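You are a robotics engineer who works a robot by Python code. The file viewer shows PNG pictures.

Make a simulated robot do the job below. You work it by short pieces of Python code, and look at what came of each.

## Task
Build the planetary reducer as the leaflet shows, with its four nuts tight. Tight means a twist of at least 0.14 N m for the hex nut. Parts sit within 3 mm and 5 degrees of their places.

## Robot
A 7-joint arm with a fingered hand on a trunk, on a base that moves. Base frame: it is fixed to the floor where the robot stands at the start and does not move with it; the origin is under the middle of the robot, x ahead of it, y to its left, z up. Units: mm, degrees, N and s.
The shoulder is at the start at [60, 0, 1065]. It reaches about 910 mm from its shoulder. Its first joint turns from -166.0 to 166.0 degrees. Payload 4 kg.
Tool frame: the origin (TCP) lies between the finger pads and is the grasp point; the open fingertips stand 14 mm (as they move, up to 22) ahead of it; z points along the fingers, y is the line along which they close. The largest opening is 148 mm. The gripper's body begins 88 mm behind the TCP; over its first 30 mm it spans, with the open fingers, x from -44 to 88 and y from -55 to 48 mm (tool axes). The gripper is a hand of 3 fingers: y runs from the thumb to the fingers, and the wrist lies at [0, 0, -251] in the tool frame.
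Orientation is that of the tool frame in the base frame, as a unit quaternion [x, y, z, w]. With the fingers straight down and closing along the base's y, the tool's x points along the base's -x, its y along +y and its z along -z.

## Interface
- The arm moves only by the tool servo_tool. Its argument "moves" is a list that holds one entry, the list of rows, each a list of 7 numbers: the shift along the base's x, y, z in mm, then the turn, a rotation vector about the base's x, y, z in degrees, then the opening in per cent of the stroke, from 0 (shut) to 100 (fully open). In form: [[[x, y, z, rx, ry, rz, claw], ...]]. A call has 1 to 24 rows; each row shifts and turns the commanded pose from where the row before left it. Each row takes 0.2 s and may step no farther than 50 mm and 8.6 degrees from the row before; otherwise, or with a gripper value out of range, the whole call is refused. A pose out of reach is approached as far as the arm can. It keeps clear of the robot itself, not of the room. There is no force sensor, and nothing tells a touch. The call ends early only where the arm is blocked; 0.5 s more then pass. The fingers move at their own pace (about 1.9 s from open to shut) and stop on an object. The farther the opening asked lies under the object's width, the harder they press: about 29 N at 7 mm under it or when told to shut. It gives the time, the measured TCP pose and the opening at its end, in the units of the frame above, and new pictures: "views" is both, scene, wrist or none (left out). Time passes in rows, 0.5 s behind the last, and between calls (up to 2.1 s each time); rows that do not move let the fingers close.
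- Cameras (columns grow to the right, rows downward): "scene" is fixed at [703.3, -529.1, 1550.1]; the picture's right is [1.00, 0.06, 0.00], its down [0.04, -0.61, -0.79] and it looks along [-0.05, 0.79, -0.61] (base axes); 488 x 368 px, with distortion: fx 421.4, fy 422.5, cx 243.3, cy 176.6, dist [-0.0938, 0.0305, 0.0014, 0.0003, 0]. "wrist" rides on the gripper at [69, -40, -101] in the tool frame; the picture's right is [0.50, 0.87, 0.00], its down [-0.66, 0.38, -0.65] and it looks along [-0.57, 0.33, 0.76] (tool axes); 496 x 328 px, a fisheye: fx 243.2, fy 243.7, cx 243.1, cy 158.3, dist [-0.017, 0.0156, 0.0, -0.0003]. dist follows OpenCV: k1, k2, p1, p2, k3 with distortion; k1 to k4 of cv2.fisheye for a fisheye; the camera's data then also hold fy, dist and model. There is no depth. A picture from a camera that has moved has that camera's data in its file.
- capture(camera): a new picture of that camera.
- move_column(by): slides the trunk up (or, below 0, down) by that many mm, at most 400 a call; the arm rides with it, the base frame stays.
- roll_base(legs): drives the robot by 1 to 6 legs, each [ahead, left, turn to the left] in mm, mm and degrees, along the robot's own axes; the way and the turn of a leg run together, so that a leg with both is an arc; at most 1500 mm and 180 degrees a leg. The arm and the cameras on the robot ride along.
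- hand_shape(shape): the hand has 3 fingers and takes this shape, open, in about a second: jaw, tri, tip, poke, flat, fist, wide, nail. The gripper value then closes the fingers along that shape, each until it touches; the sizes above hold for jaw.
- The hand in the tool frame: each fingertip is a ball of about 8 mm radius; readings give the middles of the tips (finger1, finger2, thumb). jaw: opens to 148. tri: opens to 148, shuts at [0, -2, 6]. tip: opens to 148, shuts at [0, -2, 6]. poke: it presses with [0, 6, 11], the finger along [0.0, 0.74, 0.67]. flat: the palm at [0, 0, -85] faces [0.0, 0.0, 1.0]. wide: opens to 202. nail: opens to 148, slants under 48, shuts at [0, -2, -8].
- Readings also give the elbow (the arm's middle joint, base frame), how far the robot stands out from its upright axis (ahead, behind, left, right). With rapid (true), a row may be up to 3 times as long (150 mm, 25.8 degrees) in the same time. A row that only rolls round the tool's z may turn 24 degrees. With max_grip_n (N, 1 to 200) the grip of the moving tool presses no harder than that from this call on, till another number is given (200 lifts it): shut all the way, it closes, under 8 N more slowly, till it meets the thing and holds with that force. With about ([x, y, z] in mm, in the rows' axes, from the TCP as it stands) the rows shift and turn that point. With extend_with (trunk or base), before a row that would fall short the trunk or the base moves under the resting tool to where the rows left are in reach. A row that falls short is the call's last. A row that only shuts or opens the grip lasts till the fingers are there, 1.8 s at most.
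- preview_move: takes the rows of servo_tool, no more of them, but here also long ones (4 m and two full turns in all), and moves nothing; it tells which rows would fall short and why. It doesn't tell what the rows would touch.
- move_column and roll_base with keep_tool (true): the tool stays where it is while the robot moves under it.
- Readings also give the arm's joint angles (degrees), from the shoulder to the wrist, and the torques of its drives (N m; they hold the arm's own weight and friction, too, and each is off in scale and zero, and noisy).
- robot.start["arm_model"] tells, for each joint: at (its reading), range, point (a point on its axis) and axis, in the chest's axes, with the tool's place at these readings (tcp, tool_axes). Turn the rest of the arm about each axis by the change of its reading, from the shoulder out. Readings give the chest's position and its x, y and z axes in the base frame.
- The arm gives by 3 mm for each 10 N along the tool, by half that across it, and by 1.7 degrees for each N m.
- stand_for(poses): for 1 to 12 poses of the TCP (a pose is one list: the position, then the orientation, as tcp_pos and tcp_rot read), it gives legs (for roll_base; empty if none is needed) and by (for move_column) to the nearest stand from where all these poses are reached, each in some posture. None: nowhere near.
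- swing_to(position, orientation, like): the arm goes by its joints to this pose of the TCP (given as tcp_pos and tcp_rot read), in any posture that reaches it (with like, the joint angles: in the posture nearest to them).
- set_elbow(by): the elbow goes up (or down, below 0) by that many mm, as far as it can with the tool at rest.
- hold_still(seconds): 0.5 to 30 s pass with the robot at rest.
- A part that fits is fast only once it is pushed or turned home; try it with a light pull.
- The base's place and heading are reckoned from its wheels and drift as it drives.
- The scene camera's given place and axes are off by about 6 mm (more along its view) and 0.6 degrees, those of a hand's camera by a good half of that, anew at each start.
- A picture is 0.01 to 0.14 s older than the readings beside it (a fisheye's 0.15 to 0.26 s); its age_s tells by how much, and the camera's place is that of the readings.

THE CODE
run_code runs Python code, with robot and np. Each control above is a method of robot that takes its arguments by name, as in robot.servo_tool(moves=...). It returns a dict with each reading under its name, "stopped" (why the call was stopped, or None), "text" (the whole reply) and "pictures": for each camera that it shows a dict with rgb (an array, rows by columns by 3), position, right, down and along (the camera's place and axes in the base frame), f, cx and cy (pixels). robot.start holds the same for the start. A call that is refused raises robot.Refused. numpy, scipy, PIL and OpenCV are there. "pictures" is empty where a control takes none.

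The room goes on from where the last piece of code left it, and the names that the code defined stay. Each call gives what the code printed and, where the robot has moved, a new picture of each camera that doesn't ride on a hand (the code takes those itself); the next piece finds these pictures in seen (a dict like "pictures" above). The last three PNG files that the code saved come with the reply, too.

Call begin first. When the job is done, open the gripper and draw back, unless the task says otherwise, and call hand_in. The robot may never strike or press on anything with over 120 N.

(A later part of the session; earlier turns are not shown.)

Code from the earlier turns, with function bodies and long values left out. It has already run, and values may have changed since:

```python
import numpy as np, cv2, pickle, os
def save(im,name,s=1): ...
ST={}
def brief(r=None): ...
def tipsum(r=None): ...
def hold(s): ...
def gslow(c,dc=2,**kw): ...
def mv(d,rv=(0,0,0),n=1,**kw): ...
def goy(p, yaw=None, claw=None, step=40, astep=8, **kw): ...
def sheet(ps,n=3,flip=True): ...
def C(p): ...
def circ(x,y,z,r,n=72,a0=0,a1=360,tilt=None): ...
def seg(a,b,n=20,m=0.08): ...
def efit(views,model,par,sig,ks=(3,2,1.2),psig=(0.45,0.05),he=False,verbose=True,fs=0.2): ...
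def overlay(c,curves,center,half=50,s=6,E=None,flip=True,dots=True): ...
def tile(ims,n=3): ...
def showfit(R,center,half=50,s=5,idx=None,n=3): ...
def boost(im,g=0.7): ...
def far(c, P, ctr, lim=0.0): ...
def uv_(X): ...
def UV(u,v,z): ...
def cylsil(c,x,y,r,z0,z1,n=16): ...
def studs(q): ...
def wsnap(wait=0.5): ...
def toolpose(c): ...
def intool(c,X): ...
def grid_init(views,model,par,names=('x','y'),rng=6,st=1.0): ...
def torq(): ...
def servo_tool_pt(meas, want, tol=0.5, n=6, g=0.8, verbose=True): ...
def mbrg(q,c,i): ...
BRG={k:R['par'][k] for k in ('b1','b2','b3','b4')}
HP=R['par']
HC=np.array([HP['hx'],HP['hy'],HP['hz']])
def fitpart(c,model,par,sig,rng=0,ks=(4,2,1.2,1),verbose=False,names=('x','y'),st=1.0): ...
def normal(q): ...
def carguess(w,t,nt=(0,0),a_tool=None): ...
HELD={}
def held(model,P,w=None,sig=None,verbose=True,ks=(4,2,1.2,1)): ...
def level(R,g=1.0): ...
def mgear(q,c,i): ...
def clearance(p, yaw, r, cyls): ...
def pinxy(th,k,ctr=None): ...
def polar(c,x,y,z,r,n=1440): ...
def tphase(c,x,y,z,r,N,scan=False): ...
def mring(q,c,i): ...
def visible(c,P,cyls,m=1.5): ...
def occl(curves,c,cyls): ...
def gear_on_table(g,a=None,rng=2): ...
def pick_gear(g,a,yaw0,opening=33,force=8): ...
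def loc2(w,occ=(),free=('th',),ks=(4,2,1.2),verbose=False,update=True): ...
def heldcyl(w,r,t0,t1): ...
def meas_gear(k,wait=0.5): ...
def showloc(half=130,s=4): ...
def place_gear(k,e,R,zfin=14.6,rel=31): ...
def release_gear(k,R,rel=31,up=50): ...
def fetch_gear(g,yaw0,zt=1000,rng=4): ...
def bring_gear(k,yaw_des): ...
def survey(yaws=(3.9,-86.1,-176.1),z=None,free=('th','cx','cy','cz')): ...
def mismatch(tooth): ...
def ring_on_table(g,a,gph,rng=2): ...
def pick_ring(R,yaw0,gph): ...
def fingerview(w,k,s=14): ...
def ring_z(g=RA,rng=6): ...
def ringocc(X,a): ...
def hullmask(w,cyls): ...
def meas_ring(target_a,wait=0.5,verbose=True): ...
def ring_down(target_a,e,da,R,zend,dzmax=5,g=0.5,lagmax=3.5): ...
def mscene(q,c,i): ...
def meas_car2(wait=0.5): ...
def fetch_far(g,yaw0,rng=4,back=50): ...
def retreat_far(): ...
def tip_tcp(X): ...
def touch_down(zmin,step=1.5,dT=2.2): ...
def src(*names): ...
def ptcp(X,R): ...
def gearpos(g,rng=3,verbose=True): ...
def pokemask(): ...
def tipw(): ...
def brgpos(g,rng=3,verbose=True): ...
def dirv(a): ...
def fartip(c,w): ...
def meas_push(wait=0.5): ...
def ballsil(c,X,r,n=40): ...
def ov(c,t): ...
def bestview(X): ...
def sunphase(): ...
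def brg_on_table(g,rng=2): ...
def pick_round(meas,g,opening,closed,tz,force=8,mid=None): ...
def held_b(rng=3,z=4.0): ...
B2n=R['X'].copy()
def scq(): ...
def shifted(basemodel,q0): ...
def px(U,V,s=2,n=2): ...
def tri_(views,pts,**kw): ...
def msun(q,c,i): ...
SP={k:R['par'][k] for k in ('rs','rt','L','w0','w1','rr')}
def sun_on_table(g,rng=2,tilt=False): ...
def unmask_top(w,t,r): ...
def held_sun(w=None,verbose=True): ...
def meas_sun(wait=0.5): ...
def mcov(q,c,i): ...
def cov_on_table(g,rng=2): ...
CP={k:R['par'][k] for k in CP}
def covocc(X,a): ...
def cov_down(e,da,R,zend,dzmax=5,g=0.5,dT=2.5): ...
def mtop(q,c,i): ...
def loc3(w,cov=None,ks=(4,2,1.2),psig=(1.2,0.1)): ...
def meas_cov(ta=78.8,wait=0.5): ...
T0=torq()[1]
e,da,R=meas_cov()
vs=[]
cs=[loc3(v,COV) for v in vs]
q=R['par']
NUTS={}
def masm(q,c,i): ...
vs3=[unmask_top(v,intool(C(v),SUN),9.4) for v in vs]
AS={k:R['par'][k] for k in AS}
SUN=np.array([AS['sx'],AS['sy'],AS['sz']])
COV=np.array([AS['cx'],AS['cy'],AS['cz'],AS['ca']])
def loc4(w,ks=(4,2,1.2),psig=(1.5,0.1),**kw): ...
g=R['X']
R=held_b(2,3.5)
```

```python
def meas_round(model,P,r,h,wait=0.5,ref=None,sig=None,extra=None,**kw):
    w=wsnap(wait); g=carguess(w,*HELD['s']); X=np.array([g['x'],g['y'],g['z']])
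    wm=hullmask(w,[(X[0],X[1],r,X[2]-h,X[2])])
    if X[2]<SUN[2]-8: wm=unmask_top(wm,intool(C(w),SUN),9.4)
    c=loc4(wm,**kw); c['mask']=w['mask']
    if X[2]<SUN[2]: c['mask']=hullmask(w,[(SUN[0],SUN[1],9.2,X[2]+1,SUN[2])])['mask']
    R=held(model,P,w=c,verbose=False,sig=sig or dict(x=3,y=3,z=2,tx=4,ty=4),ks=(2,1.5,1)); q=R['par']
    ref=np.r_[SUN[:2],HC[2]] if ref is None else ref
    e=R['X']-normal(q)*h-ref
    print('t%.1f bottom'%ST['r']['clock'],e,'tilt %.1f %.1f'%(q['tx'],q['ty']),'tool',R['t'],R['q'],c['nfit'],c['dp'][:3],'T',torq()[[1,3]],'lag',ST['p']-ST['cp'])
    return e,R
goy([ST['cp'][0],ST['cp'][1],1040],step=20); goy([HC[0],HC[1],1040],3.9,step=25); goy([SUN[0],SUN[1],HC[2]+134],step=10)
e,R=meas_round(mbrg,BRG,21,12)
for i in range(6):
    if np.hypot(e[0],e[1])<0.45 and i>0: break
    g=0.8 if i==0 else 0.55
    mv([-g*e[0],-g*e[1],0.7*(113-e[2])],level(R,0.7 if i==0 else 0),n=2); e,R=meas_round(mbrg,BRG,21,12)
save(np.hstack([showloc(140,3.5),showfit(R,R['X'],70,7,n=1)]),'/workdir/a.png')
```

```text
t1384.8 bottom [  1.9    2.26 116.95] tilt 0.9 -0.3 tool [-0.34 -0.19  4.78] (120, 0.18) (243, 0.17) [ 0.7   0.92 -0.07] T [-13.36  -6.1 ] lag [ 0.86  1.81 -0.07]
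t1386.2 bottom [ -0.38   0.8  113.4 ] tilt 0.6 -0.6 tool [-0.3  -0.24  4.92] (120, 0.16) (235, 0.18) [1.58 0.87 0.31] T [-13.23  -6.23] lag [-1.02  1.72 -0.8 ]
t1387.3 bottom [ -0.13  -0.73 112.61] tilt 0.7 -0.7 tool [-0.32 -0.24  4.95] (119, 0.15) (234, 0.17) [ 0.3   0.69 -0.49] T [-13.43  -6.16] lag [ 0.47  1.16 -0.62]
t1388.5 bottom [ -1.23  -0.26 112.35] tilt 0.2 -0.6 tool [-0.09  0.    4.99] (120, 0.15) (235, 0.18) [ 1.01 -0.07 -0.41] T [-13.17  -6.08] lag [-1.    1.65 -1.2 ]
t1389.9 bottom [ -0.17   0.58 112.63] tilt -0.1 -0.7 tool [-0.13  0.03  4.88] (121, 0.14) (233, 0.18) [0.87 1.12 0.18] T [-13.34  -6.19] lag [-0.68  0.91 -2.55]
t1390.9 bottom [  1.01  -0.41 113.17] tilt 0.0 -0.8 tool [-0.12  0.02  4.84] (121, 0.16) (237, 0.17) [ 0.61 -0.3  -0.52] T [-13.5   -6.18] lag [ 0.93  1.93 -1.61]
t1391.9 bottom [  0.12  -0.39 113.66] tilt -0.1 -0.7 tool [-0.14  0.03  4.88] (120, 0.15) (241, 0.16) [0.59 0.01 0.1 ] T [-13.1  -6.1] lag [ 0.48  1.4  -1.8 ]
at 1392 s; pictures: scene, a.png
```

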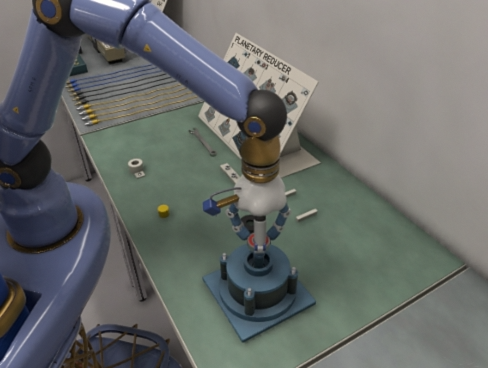

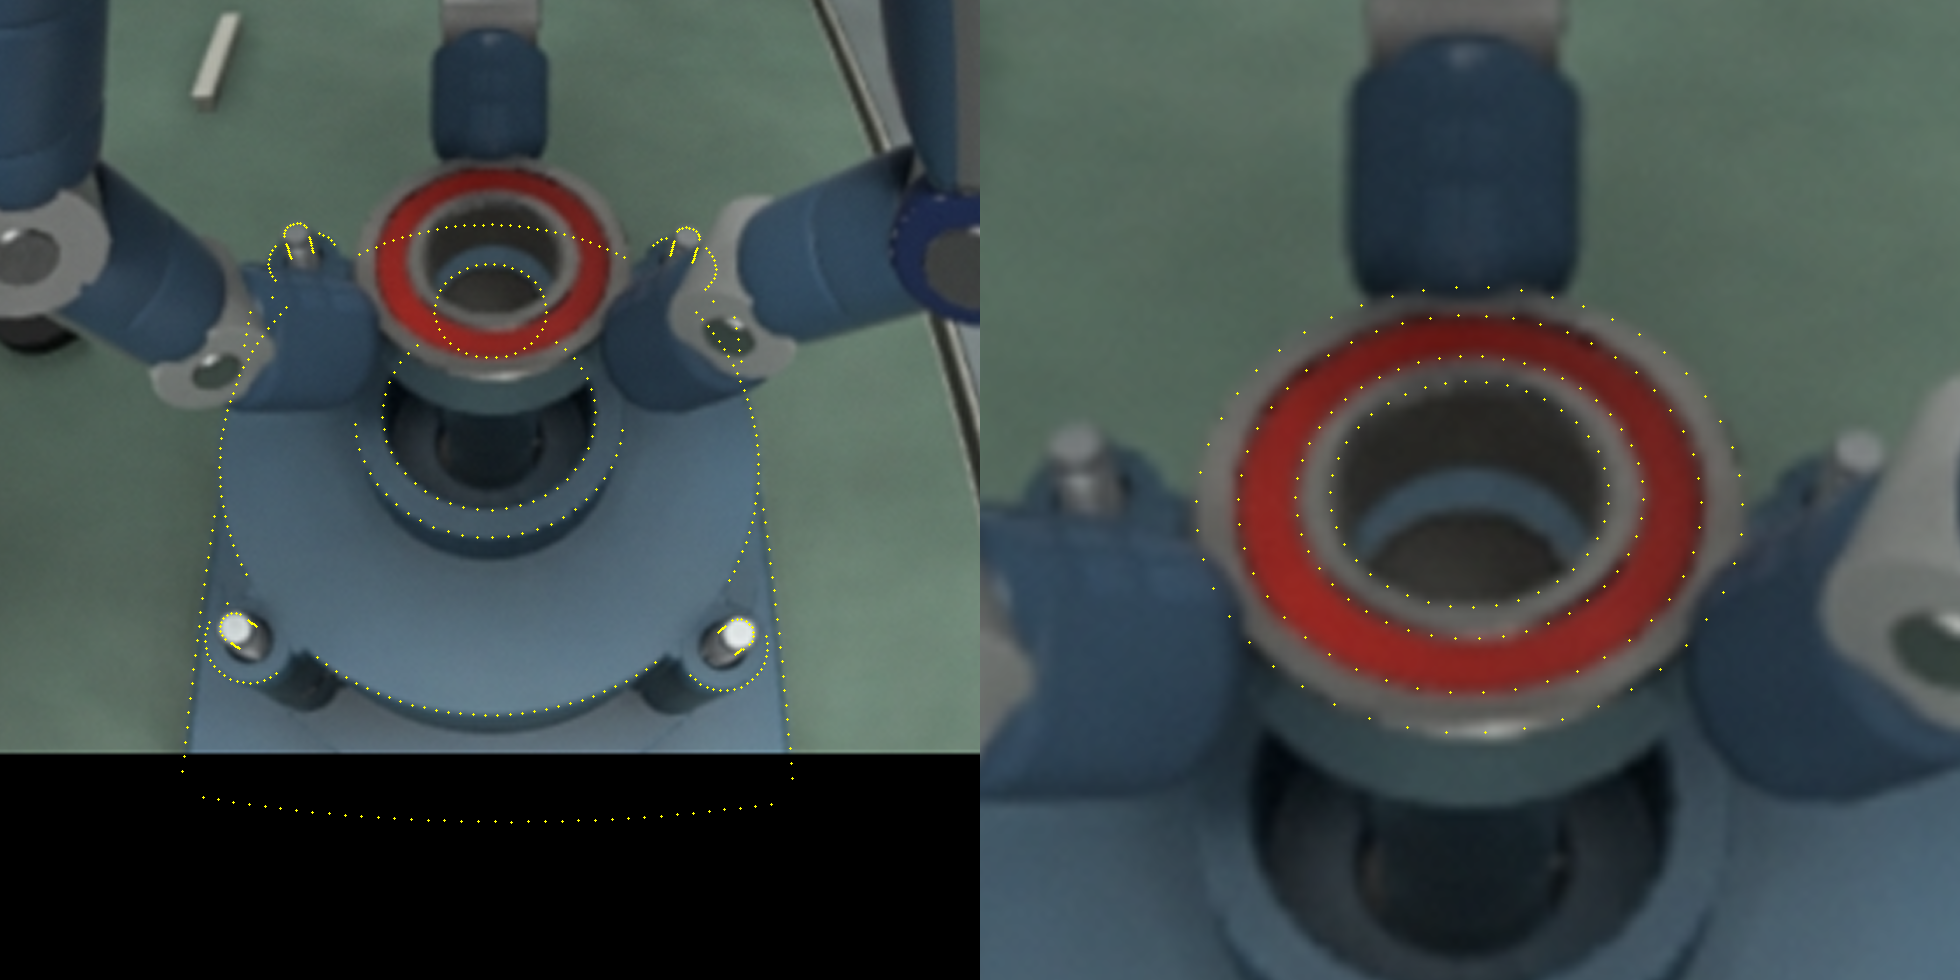

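```python
def round_down(model,P,r,h,e,R,zend,dzmax,g=0.4,ref=None,dT=2.2,**kw):
    T0=torq()[1]; tz0=R['t'][2]
    for i in range(20):
        dz=max(-dzmax,zend-e[2])
        if dz>-0.6: break
        mv([-g*e[0],-g*e[1],dz],n=2 if dz>-5 else 3); e,R=meas_round(model,P,r,h,ref=ref,**kw)
        if torq()[1]-T0>dT or R['q'][1]>0.4 or R['t'][2]<tz0-1.5 or np.hypot(R['par']['tx'],R['par']['ty'])>4: print('blocked'); break
    return e,R
e,R=round_down(mbrg,BRG,21,12,e,R,105,2.2)
if e[2]<106.5:
    ref=np.r_[0.35*SUN[:2]+0.65*COV[:2],HC[2]]
    e,R=round_down(mbrg,BRG,21,12,e,R,74,6,ref=ref)
save(np.hstack([showloc(140,3.5),showfit(R,R['X'],70,7,n=1)]),'/workdir/a.png')
```

```text
t1393.1 bottom [  0.05   0.72 111.32] tilt -0.1 -0.7 tool [-0.06 -0.02  4.77] (121, 0.15) (235, 0.2) [ 0.97 -0.25 -0.34] T [-13.62  -6.08] lag [ 0.13  2.35 -2.  ]
t1394.3 bottom [ -0.41  -0.24 108.77] tilt -0.1 -1.0 tool [-0.22  0.09  5.01] (120, 0.17) (231, 0.18) [ 1.56 -0.3   0.24] T [-13.4  -6.2] lag [-1.15  1.44 -2.6 ]
t1395.4 bottom [ -0.05  -0.03 107.85] tilt 0.2 -1.4 tool [-0.29  0.15  4.83] (122, 0.17) (231, 0.18) [0.59 0.33 0.64] T [-12.99  -5.63] lag [-0.42  1.14 -1.7 ]
t1396.6 bottom [ -0.34  -0.2  104.75] tilt 0.5 -0.1 tool [-0.65 -0.06  4.54] (124, 0.13) (238, 0.19) [ 0.31  0.8  -0.41] T [-13.41  -5.91] lag [-0.04  0.63 -1.1 ]
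t1398.0 bottom [-0.15 -1.22 99.07] tilt 0.8 -0.0 tool [-0.43 -0.47  4.62] (120, 0.12) (241, 0.2) [0.48 0.36 0.52] T [-13.48  -5.87] lag [-0.27  0.75 -2.  ]
t1399.4 bottom [-0.31 -0.6  92.69] tilt 0.8 0.1 tool [-0.29 -0.64  4.39] (94, 0.12) (250, 0.2) [ 1.39 -0.04 -0.07] T [-13.59  -6.15] lag [-1.13  1.46 -2.4 ]
t1400.9 bottom [ 0.07 -0.69 87.23] tilt 0.8 -0.2 tool [-0.18 -0.7   4.15] (86, 0.11) (292, 0.27) [ 1.75  0.22 -0.24] T [-13.76  -6.05] lag [-1.36  0.92 -1.2 ]
t1402.3 bottom [ 0.17  0.66 80.86] tilt 0.2 -1.4 tool [ 0.04 -0.51  4.27] (78, 0.13) (287, 0.25) [ 0.35 -0.14  0.29] T [-13.68  -5.67] lag [-0.13  2.15 -2.1 ]
t1403.7 bottom [-0.18  0.34 76.6 ] tilt 0.6 -1.1 tool [-0.41 -0.25  4.54] (88, 0.13) (267, 0.28) [0.89 0.45 0.3 ] T [-13.37  -5.43] lag [-0.76  1.21 -0.4 ]
t1404.9 bottom [ 0.11  0.32 73.55] tilt 0.2 -1.6 tool [-0.32 -0.29  4.66] (80, 0.15) (256, 0.27) [ 0.73 -0.13  0.72] T [-13.52  -5.79] lag [-0.53  2.55 -1.1 ]
at 1405 s; pictures: scene, a.png
```

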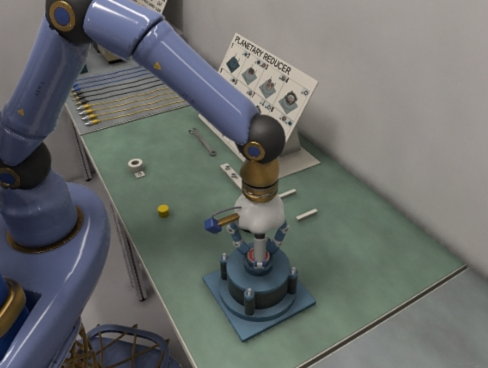

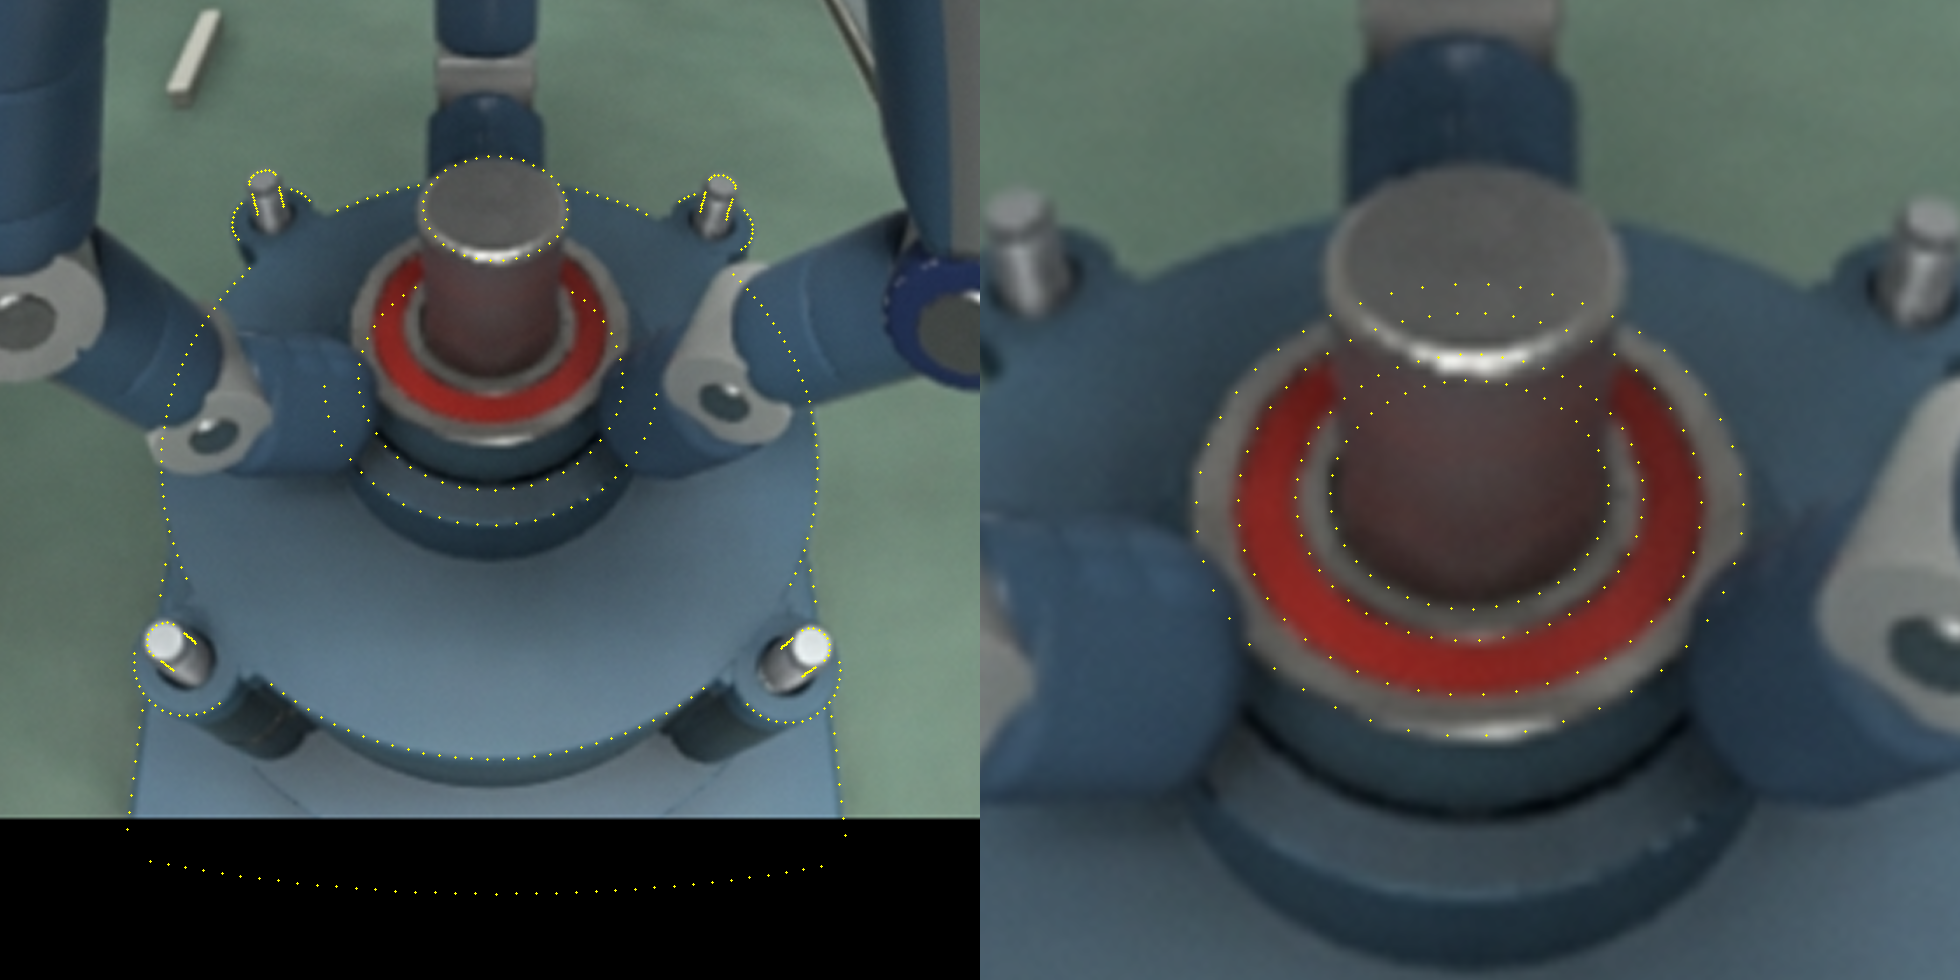

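```python
T0=torq()[1]
for i in range(4):
    mv([-0.4*e[0],-0.4*e[1],-1.2]); e,R=meas_round(mbrg,BRG,21,12,ref=ref)
    if e[2]<70.3 or torq()[1]-T0>1.6: break
if np.hypot(e[0],e[1])<0.7:
    gslow(34,1.0); hold(0.5); mv([0,0,12],n=3)
    def free_round(model,P,z0,r,rng=8,tilt=True):
        w=wsnap(); wm=unmask_top(hullmask(w,[(SUN[0],SUN[1],r,HC[2]+z0-3,HC[2]+z0+3)]),intool(C(w),SUN),9.4); c=loc4(wm); c['mask']=hullmask(w,[(SUN[0],SUN[1],9.2,HC[2]+z0+2,SUN[2])])['mask']
        par=grid_init([c],model,dict(P,x=SUN[0],y=SUN[1],z=HC[2]+z0,tx=0,ty=0),names=('z',),rng=rng,st=1)
        R=fitpart(c,model,par,dict(x=2,y=2,z=3,tx=4,ty=4),ks=(3,2,1.2,1)); q=R['par']
        print('part',R['X']-HC,'tilt %.1f %.1f'%(q['tx'],q['ty']),R['q'],c['nfit']); return R
    R=free_round(mbrg,BRG,74,21)
save(showfit(R,R['X'],80,7,n=1),'/workdir/a.png')
```

```text
t1405.9 bottom [ 0.1  -0.4  71.73] tilt 0.7 -1.1 tool [-0.24 -0.22  4.63] (84, 0.14) (254, 0.24) [ 0.84 -0.01 -0.35] T [-14.02  -5.99] lag [-0.29  1.18 -0.6 ]
t1406.9 bottom [ 0.38 -0.02 70.73] tilt 1.0 -1.4 tool [-0.27 -0.4   4.66] (73, 0.14) (253, 0.26) [ 0.45 -0.24  0.84] T [-13.06  -5.46] lag [ 0.45  1.92 -1.8 ]
t1407.7 bottom [ 0.41 -0.02 70.67] tilt 1.0 -1.5 tool [-0.26 -0.42  4.61] (79, 0.12) (255, 0.25) [ 0.56 -0.17  0.92] T [-12.19  -4.93] lag [ 0.6   1.91 -0.7 ]
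t1408.7 bottom [ 0.01  0.28 70.82] tilt 1.3 -1.0 tool [-0.45 -0.43  4.4 ] (79, 0.12) (253, 0.26) [0.56 0.1  0.88] T [-10.97  -3.58] lag [0.27 1.9  0.4 ]
part [ 0.02  0.05 81.26] tilt -2.1 1.4 (86, 0.14) (271, 0.24)
at 1414 s; pictures: scene, a.png
```

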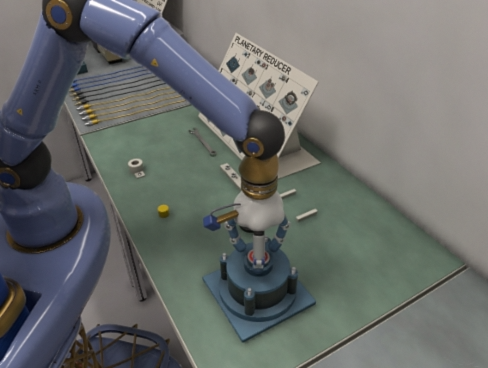

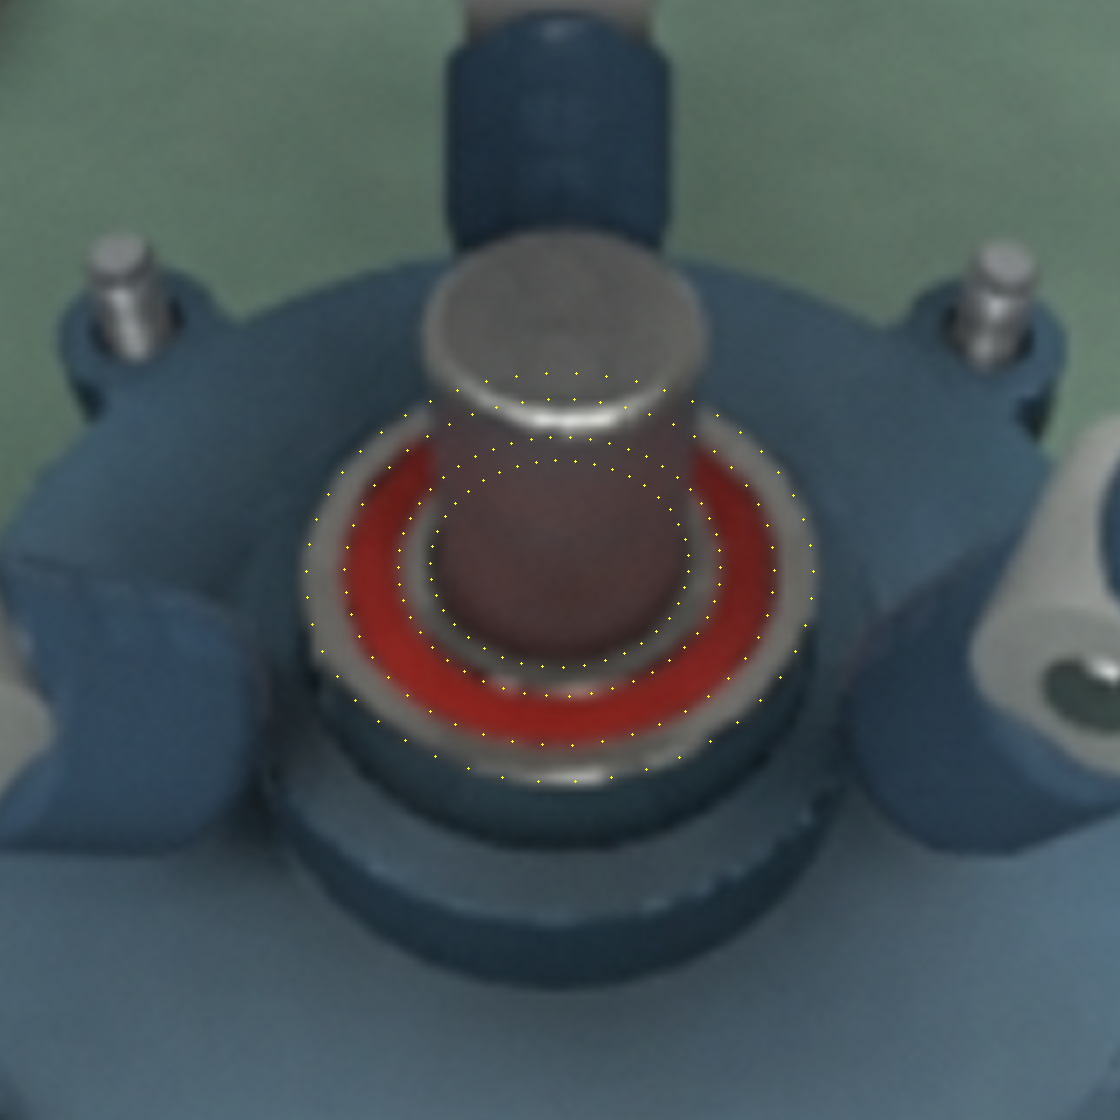

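```python
goy([HC[0],HC[1],HC[2]+120],claw=80,step=10); vs=[]
for y in (3.9,-86.1,-176.1):
    goy(None,y); vs.append(wsnap())
def multi_round(vs,model,P,z0,r,sun=True,sig=None):
    wm=[unmask_top(hullmask(w,[(SUN[0],SUN[1],r,HC[2]+min(z0,72),HC[2]+z0+1)]),intool(C(w),SUN),9.4) for w in vs]
    R=efit(wm,masm,AS,dict(sx=1,sy=1,sz=1,cx=0.5,cy=0.5,ca=0.3),ks=(3,2,1.2),psig=(1.0,0.1)); q=R['par']; print('sun',np.array([q['sx'],q['sy'],q['sz']])-HC,'cover',np.array([q['cx'],q['cy']])-HC[:2])
    for k in ('sx','sy','cx','cy','ca'): AS[k]=q[k]
    SUN[:2]=q['sx'],q['sy']; COV[:2]=q['cx'],q['cy']
    cs=R['cams']
    for c,w in zip(cs,vs): c['mask']=hullmask(w,[(SUN[0],SUN[1],9.2,HC[2]+z0+1,SUN[2])])['mask']
    par=grid_init(cs,model,dict(P,x=SUN[0],y=SUN[1],z=HC[2]+z0,tx=0,ty=0),names=('z',),rng=8,st=1)
    R=efit(cs,model,par,sig or dict(x=2,y=2,z=3,tx=4,ty=4),psig=None,ks=(3,2,1.2,1)); q=R['par']; R['X']=np.array([q['x'],q['y'],q['z']]); print('part',R['X']-HC); return R
R=multi_round(vs,mbrg,BRG,81,21)
save(tile([boost(overlay(c,[],R['X']-[0,0,6],55,6)) for c in R['cams']],3),'/workdir/a.png')
```

```text
sx=693.44(0.08) sy=5.64(0.09) sz=988.59(0.11) cx=693.21(0.05) cy=5.83(0.05) ca=78.72(0.05)
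 n/med: 363/0.24 361/0.22 353/0.22
sun [  0.16  -0.29 109.61] cover [-0.07 -0.09]
x=693.12(0.03) y=5.85(0.03) z=960.56(0.07) tx=-1.95(0.28) ty=2.67(0.29)
 n/med: 103/0.14 114/0.14 101/0.20
part [-0.16 -0.08 81.59]
at 1422 s; pictures: scene, a.png
```

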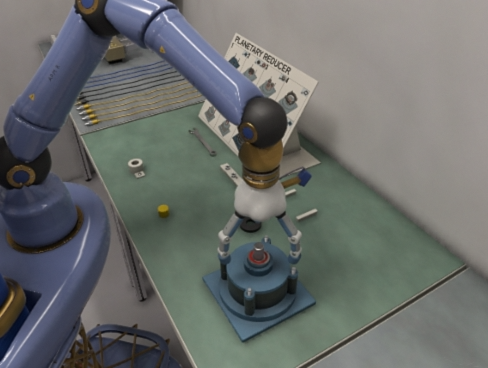

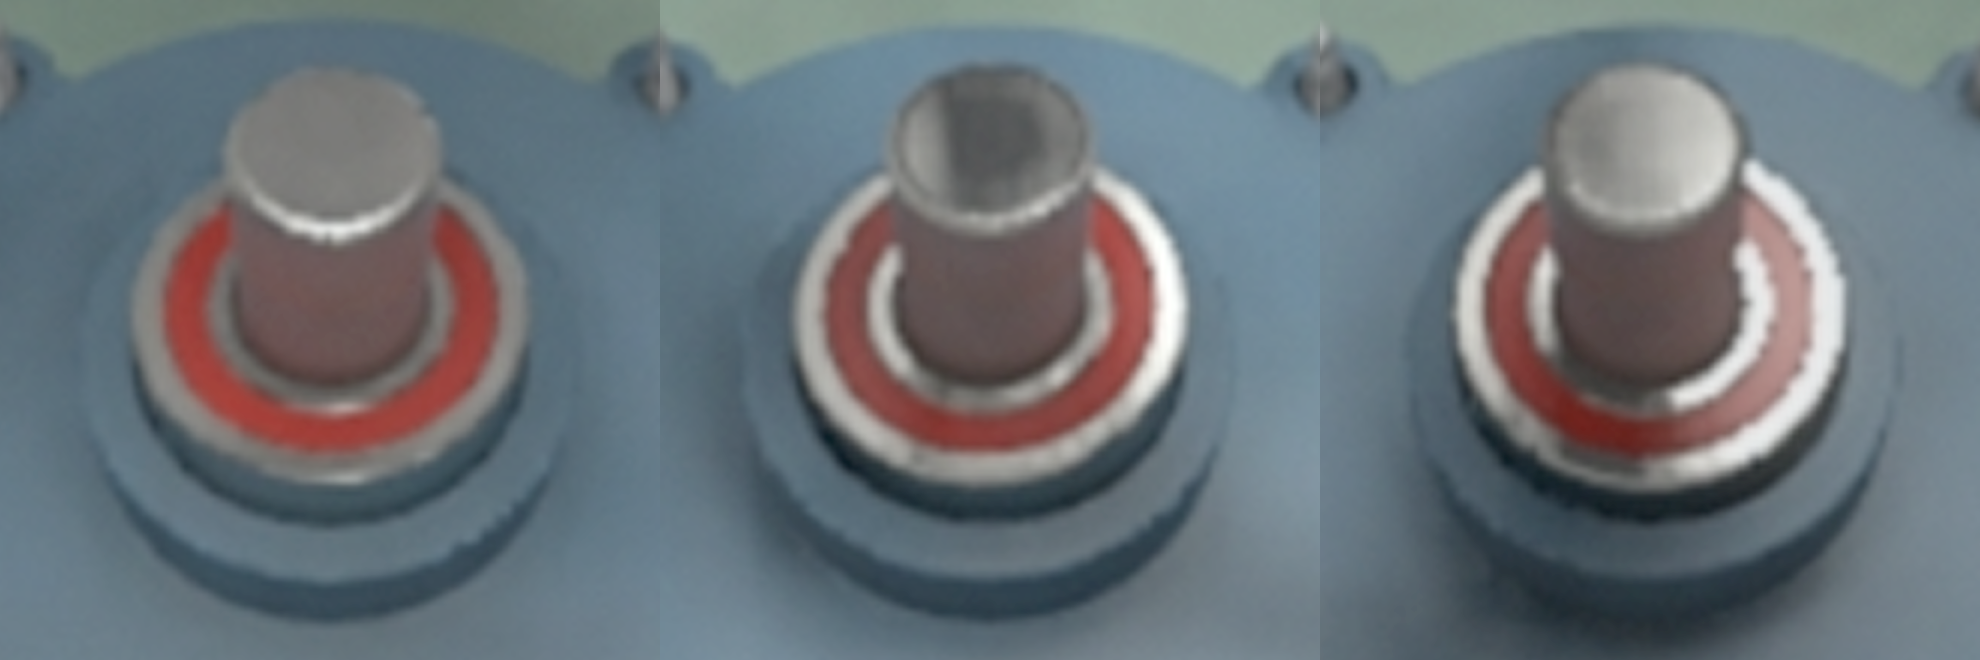

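```python
goy([HC[0],HC[1],HC[2]+105],-174,claw=45,step=10); print(tipsum())
def meas_nudge(z0):
    w=wsnap(); wm=unmask_top(hullmask(w,[(SUN[0],SUN[1],21,HC[2]+70,HC[2]+z0+2)]),intool(C(w),SUN),9.4); c=loc4(wm); c['mask']=hullmask(w,[(SUN[0],SUN[1],9.2,HC[2]+z0-8,SUN[2])])['mask']
    par=grid_init([c],mbrg,dict(BRG,x=HC[0],y=HC[1],z=HC[2]+74,tx=0,ty=0),names=('z',),rng=9,st=1)
    R=fitpart(c,mbrg,par,dict(x=2,y=2,z=3,tx=4,ty=4),ks=(3,2,1.2,1)); q=R['par']; p,_=toolpose(c)
    print('brg',R['X']-HC,'tilt %.1f %.1f'%(q['tx'],q['ty']),R['q'],c['nfit'],'| tcp',p-HC,'along %.1f'%((p-HC)@dirv(36)),torq()[[1,3]]); return R,p-HC
rt=np.hypot(*ST['r']['fingertips'][1][:2])
R,p=meas_nudge(81)
want=dirv(36)*(rt-30)+[0,0,88.5]
mv(want-p,n=5); R,p=meas_nudge(81)
for i in range(8):
    if R['X'][2]-HC[2]<78: break
    d=dirv(36)*0.9+dirv(126)*(-0.4*p@dirv(126))+[0,0,0.4*(88-p[2])]
    if p@dirv(36)>rt-24.3: print('limit'); break
    mv(d); R,p=meas_nudge(81)
save(showfit(R,R['X'],80,7,n=1),'/workdir/a.png')
```

```text
off by [-0.38  3.77 -1.57]
w 88.8 r [47.5 48.  53.2] z [5.7 6.2 5.6]
brg [-0.53 -0.59 80.7 ] tilt -2.7 3.6 (92, 0.12) (294, 0.27) | tcp [ -0.58   2.7  102.9 ] along 1.1 [-12.65  -5.28]
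brg [-0.55 -0.48 67.72] tilt -0.1 1.5 (110, 0.16) (269, 0.24) | tcp [13.65  9.47 89.54] along 16.6 [-13.54  -4.99]
at 1425 s; pictures: scene, a.png
```

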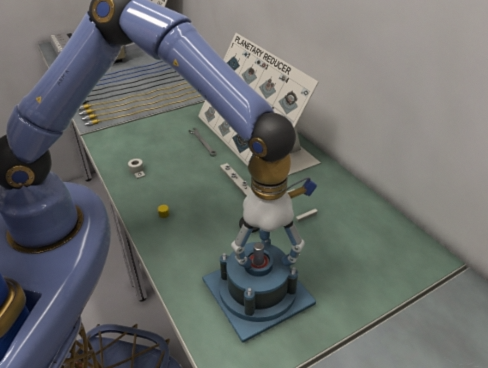

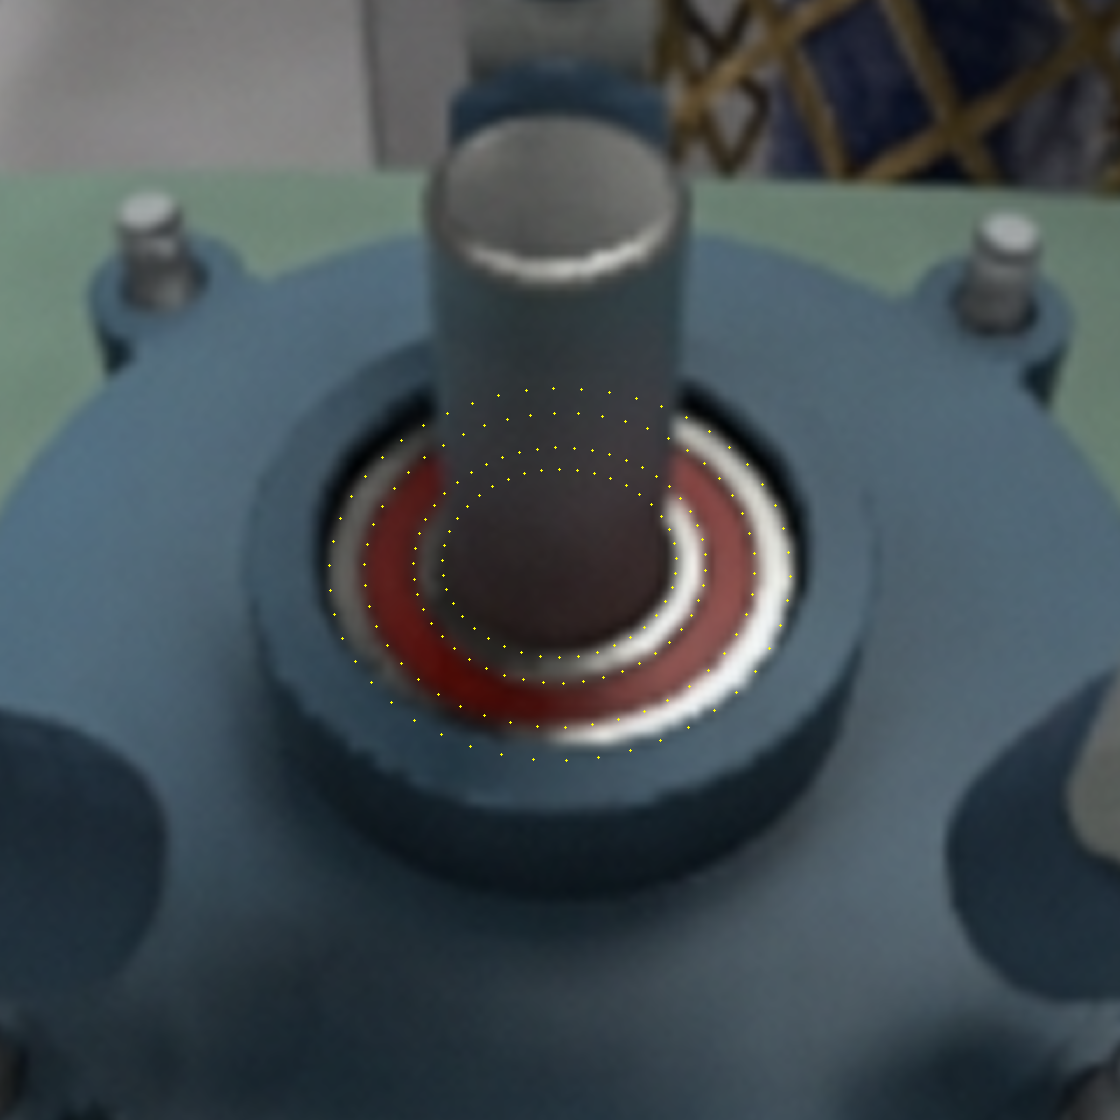

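```python
print(tipsum()); mv(-dirv(36)*8+[0,0,6],n=2); goy([HC[0],HC[1],HC[2]+122],claw=80,step=10); vs=[]
for y in (-176.1,-86.1,3.9):
    goy(None,y); vs.append(wsnap())
R=multi_round(vs,mbrg,BRG,68,20)
save(tile([boost(overlay(c,[],R['X']-[0,0,0],55,6)) for c in R['cams']],3),'/workdir/a.png')
```

```text
w 66.6 r [40.  41.7 40.6] z [5.8 5.9 6.3]
sx=693.28(0.08) sy=5.19(0.09) sz=988.41(0.11) cx=693.18(0.04) cy=5.86(0.04) ca=78.67(0.04)
 n/med: 372/0.22 386/0.24 379/0.21
sun [ -0.    -0.74 109.43] cover [-0.1  -0.07]
x=693.12(0.03) y=5.76(0.03) z=947.32(0.08) tx=1.55(0.41) ty=-0.57(0.37)
 n/med: 104/0.18 117/0.22 105/0.13
part [-0.16 -0.17 68.35]
at 1435 s; pictures: scene, a.png
```

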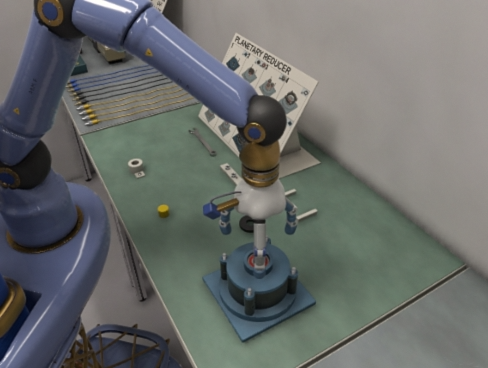

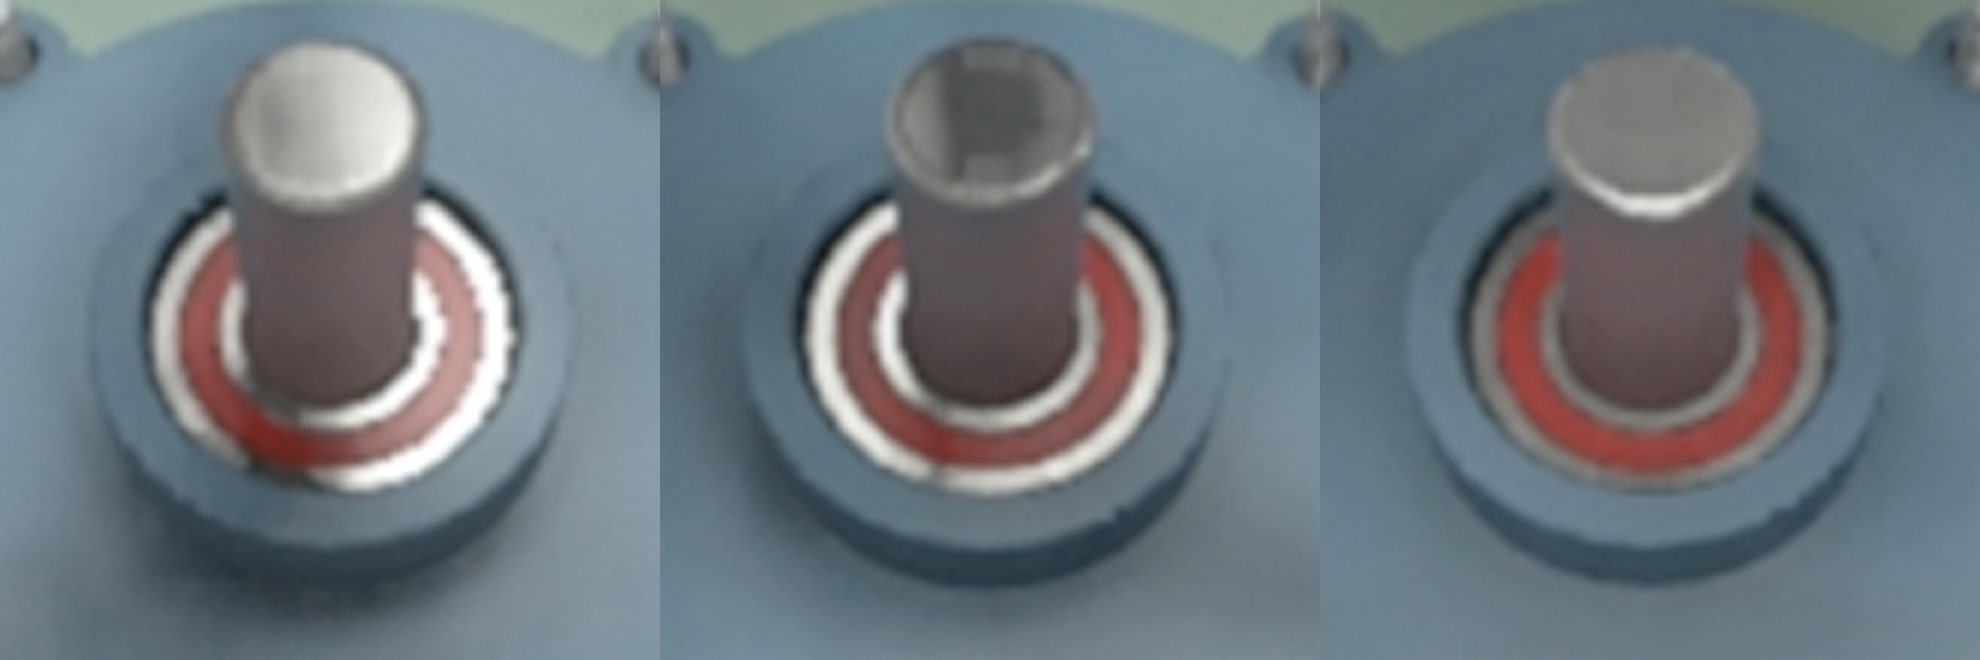

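```python
goy([HC[0],HC[1],1040],3.5,step=25); goy(UV(690,-60,1000),3.5,claw=45,step=35); goy(UV(715,-60,930),step=20); VN=[wsnap(0.8)]
goy(UV(715,-100,895),step=15); VN.append(wsnap()); goy(UV(715,-10,895),step=15); VN.append(wsnap()); brief()
goy(UV(715,-50,905),-45,step=15); VN.append(wsnap())
save(sheet(VN,2),'/workdir/a.png',2)
```

```text
t 1444.3 p [602.1, 388.7, 893.3] q [-0.033, 0.999, 0.0, 0.0] w 66.5 J [40.4, 37.8, -2.4, 98.7, 2.2, 43.5, -55.2] stop None
at 1447 s; pictures: scene, a.png
```

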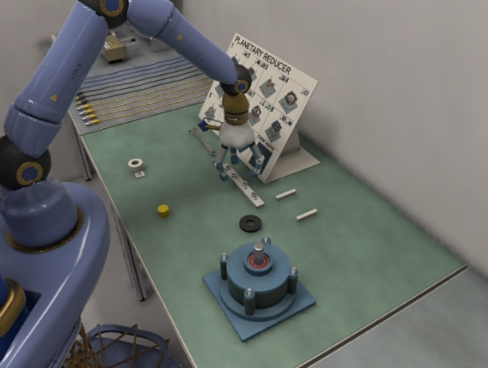

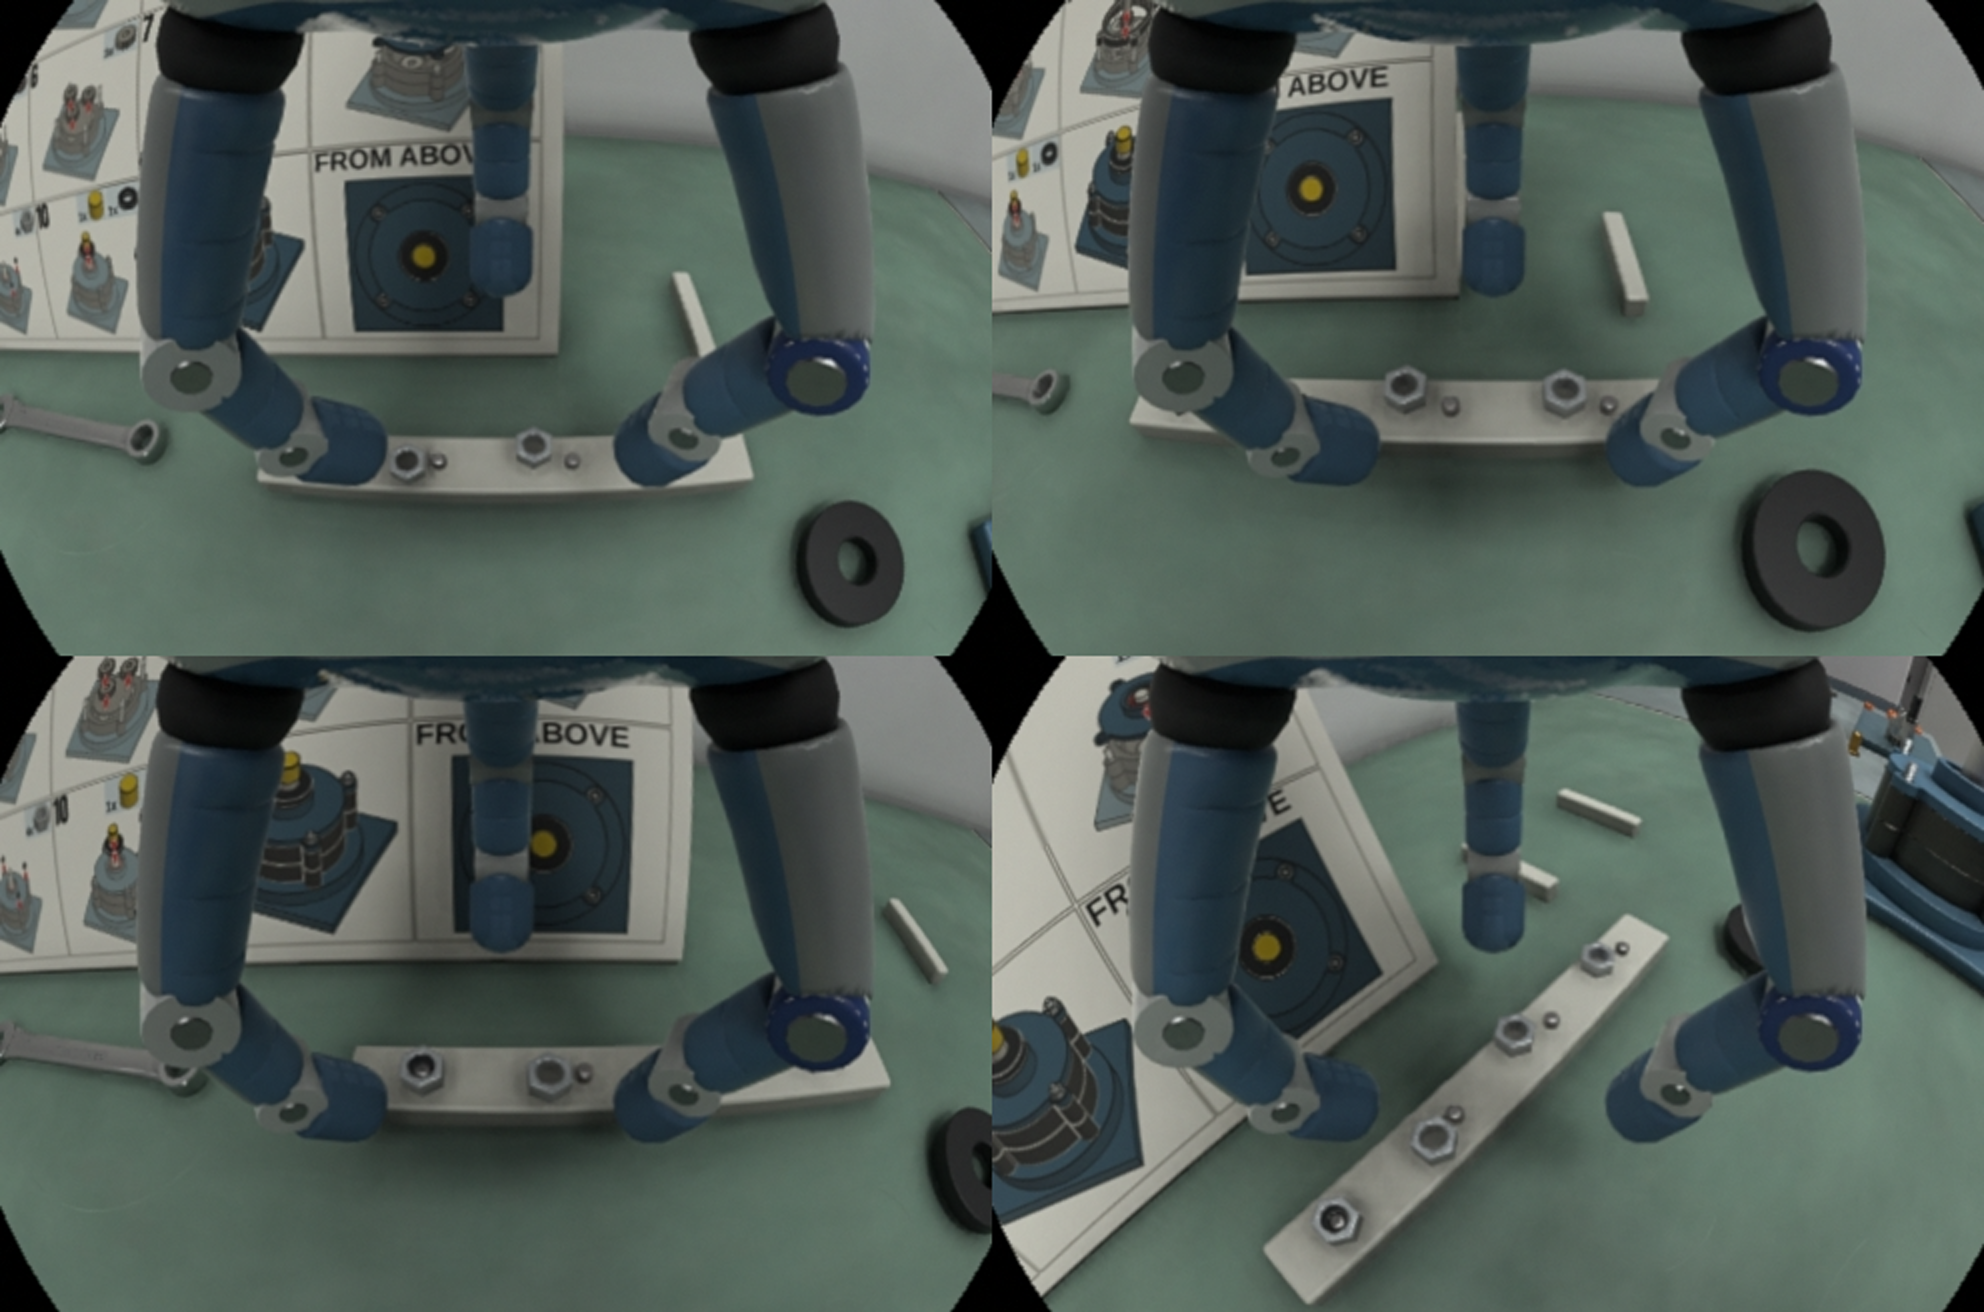

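```python
NG=[];
for pts in ([(422,1068),(1336,1219)],[(406,460),(549,1073),(1433,1137)],[(534,444),(1405,383),(1514,1030)],[(1564,387),(1598,955)]):
    X,e=tri_(VN,pts); NG.append(X); print('nut',X,uv_(X),np.round(e,1))
PG=[]
for pts in ([(439,461),(584,1072),(1455,1112)],[(573,461),(1451,405),(1551,1020)],[(1609,405),(1622,948)]):
    X,e=tri_(VN,pts); PG.append(X); print('pin',X,uv_(X),np.round(e,1))
for pts in ([(753,477),(890,1083),(1668,936)],[(259,475),(1131,421),(1309,1303)],[(356,1047),(1265,1247)]):
    X,e=tri_(VN,pts); print('strip corner',X,uv_(X),np.round(e,1))
ims=[]
for X,ids in zip(NG,((2,3),(2,3),(1,3),(1,3))):
    for i in ids: ims.append(overlay(C(VN[i]),[],X,24,10))
save(tile(ims[0::2]+ims[1::2],4),'/workdir/a.png')
```

```text
nut [591.03 410.51 862.74] [719.  16.] [0.4 0.4]
nut [611.11 376.59 863.71] [717. -23.] [0.1 0.4 0.4]
nut [643.17 341.28 865.49] [725. -70.] [0.9 0.7 0.4]
nut [669.45 298.88 866.4 ] [ 723. -120.] [0.2 0.1]
pin [619.56 368.01 860.02] [720. -35.] [0.7 0.7 0.9]
pin [646.89 326.03 861.36] [719. -85.] [0.9 0.7 0.4]
pin [674.7  284.41 861.72] [ 720. -135.] [0.2 0.2]
strip corner [679.32 257.64 858.86] [ 709. -160.] [0.2 0.1 0.2]
strip corner [568.23 423.8  858.44] [708.  40.] [1.4 0.6 1.2]
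strip corner [585.74 435.8  859.66] [729.  40.] [0.7 0.8]
at 1447 s; pictures: a.png
```

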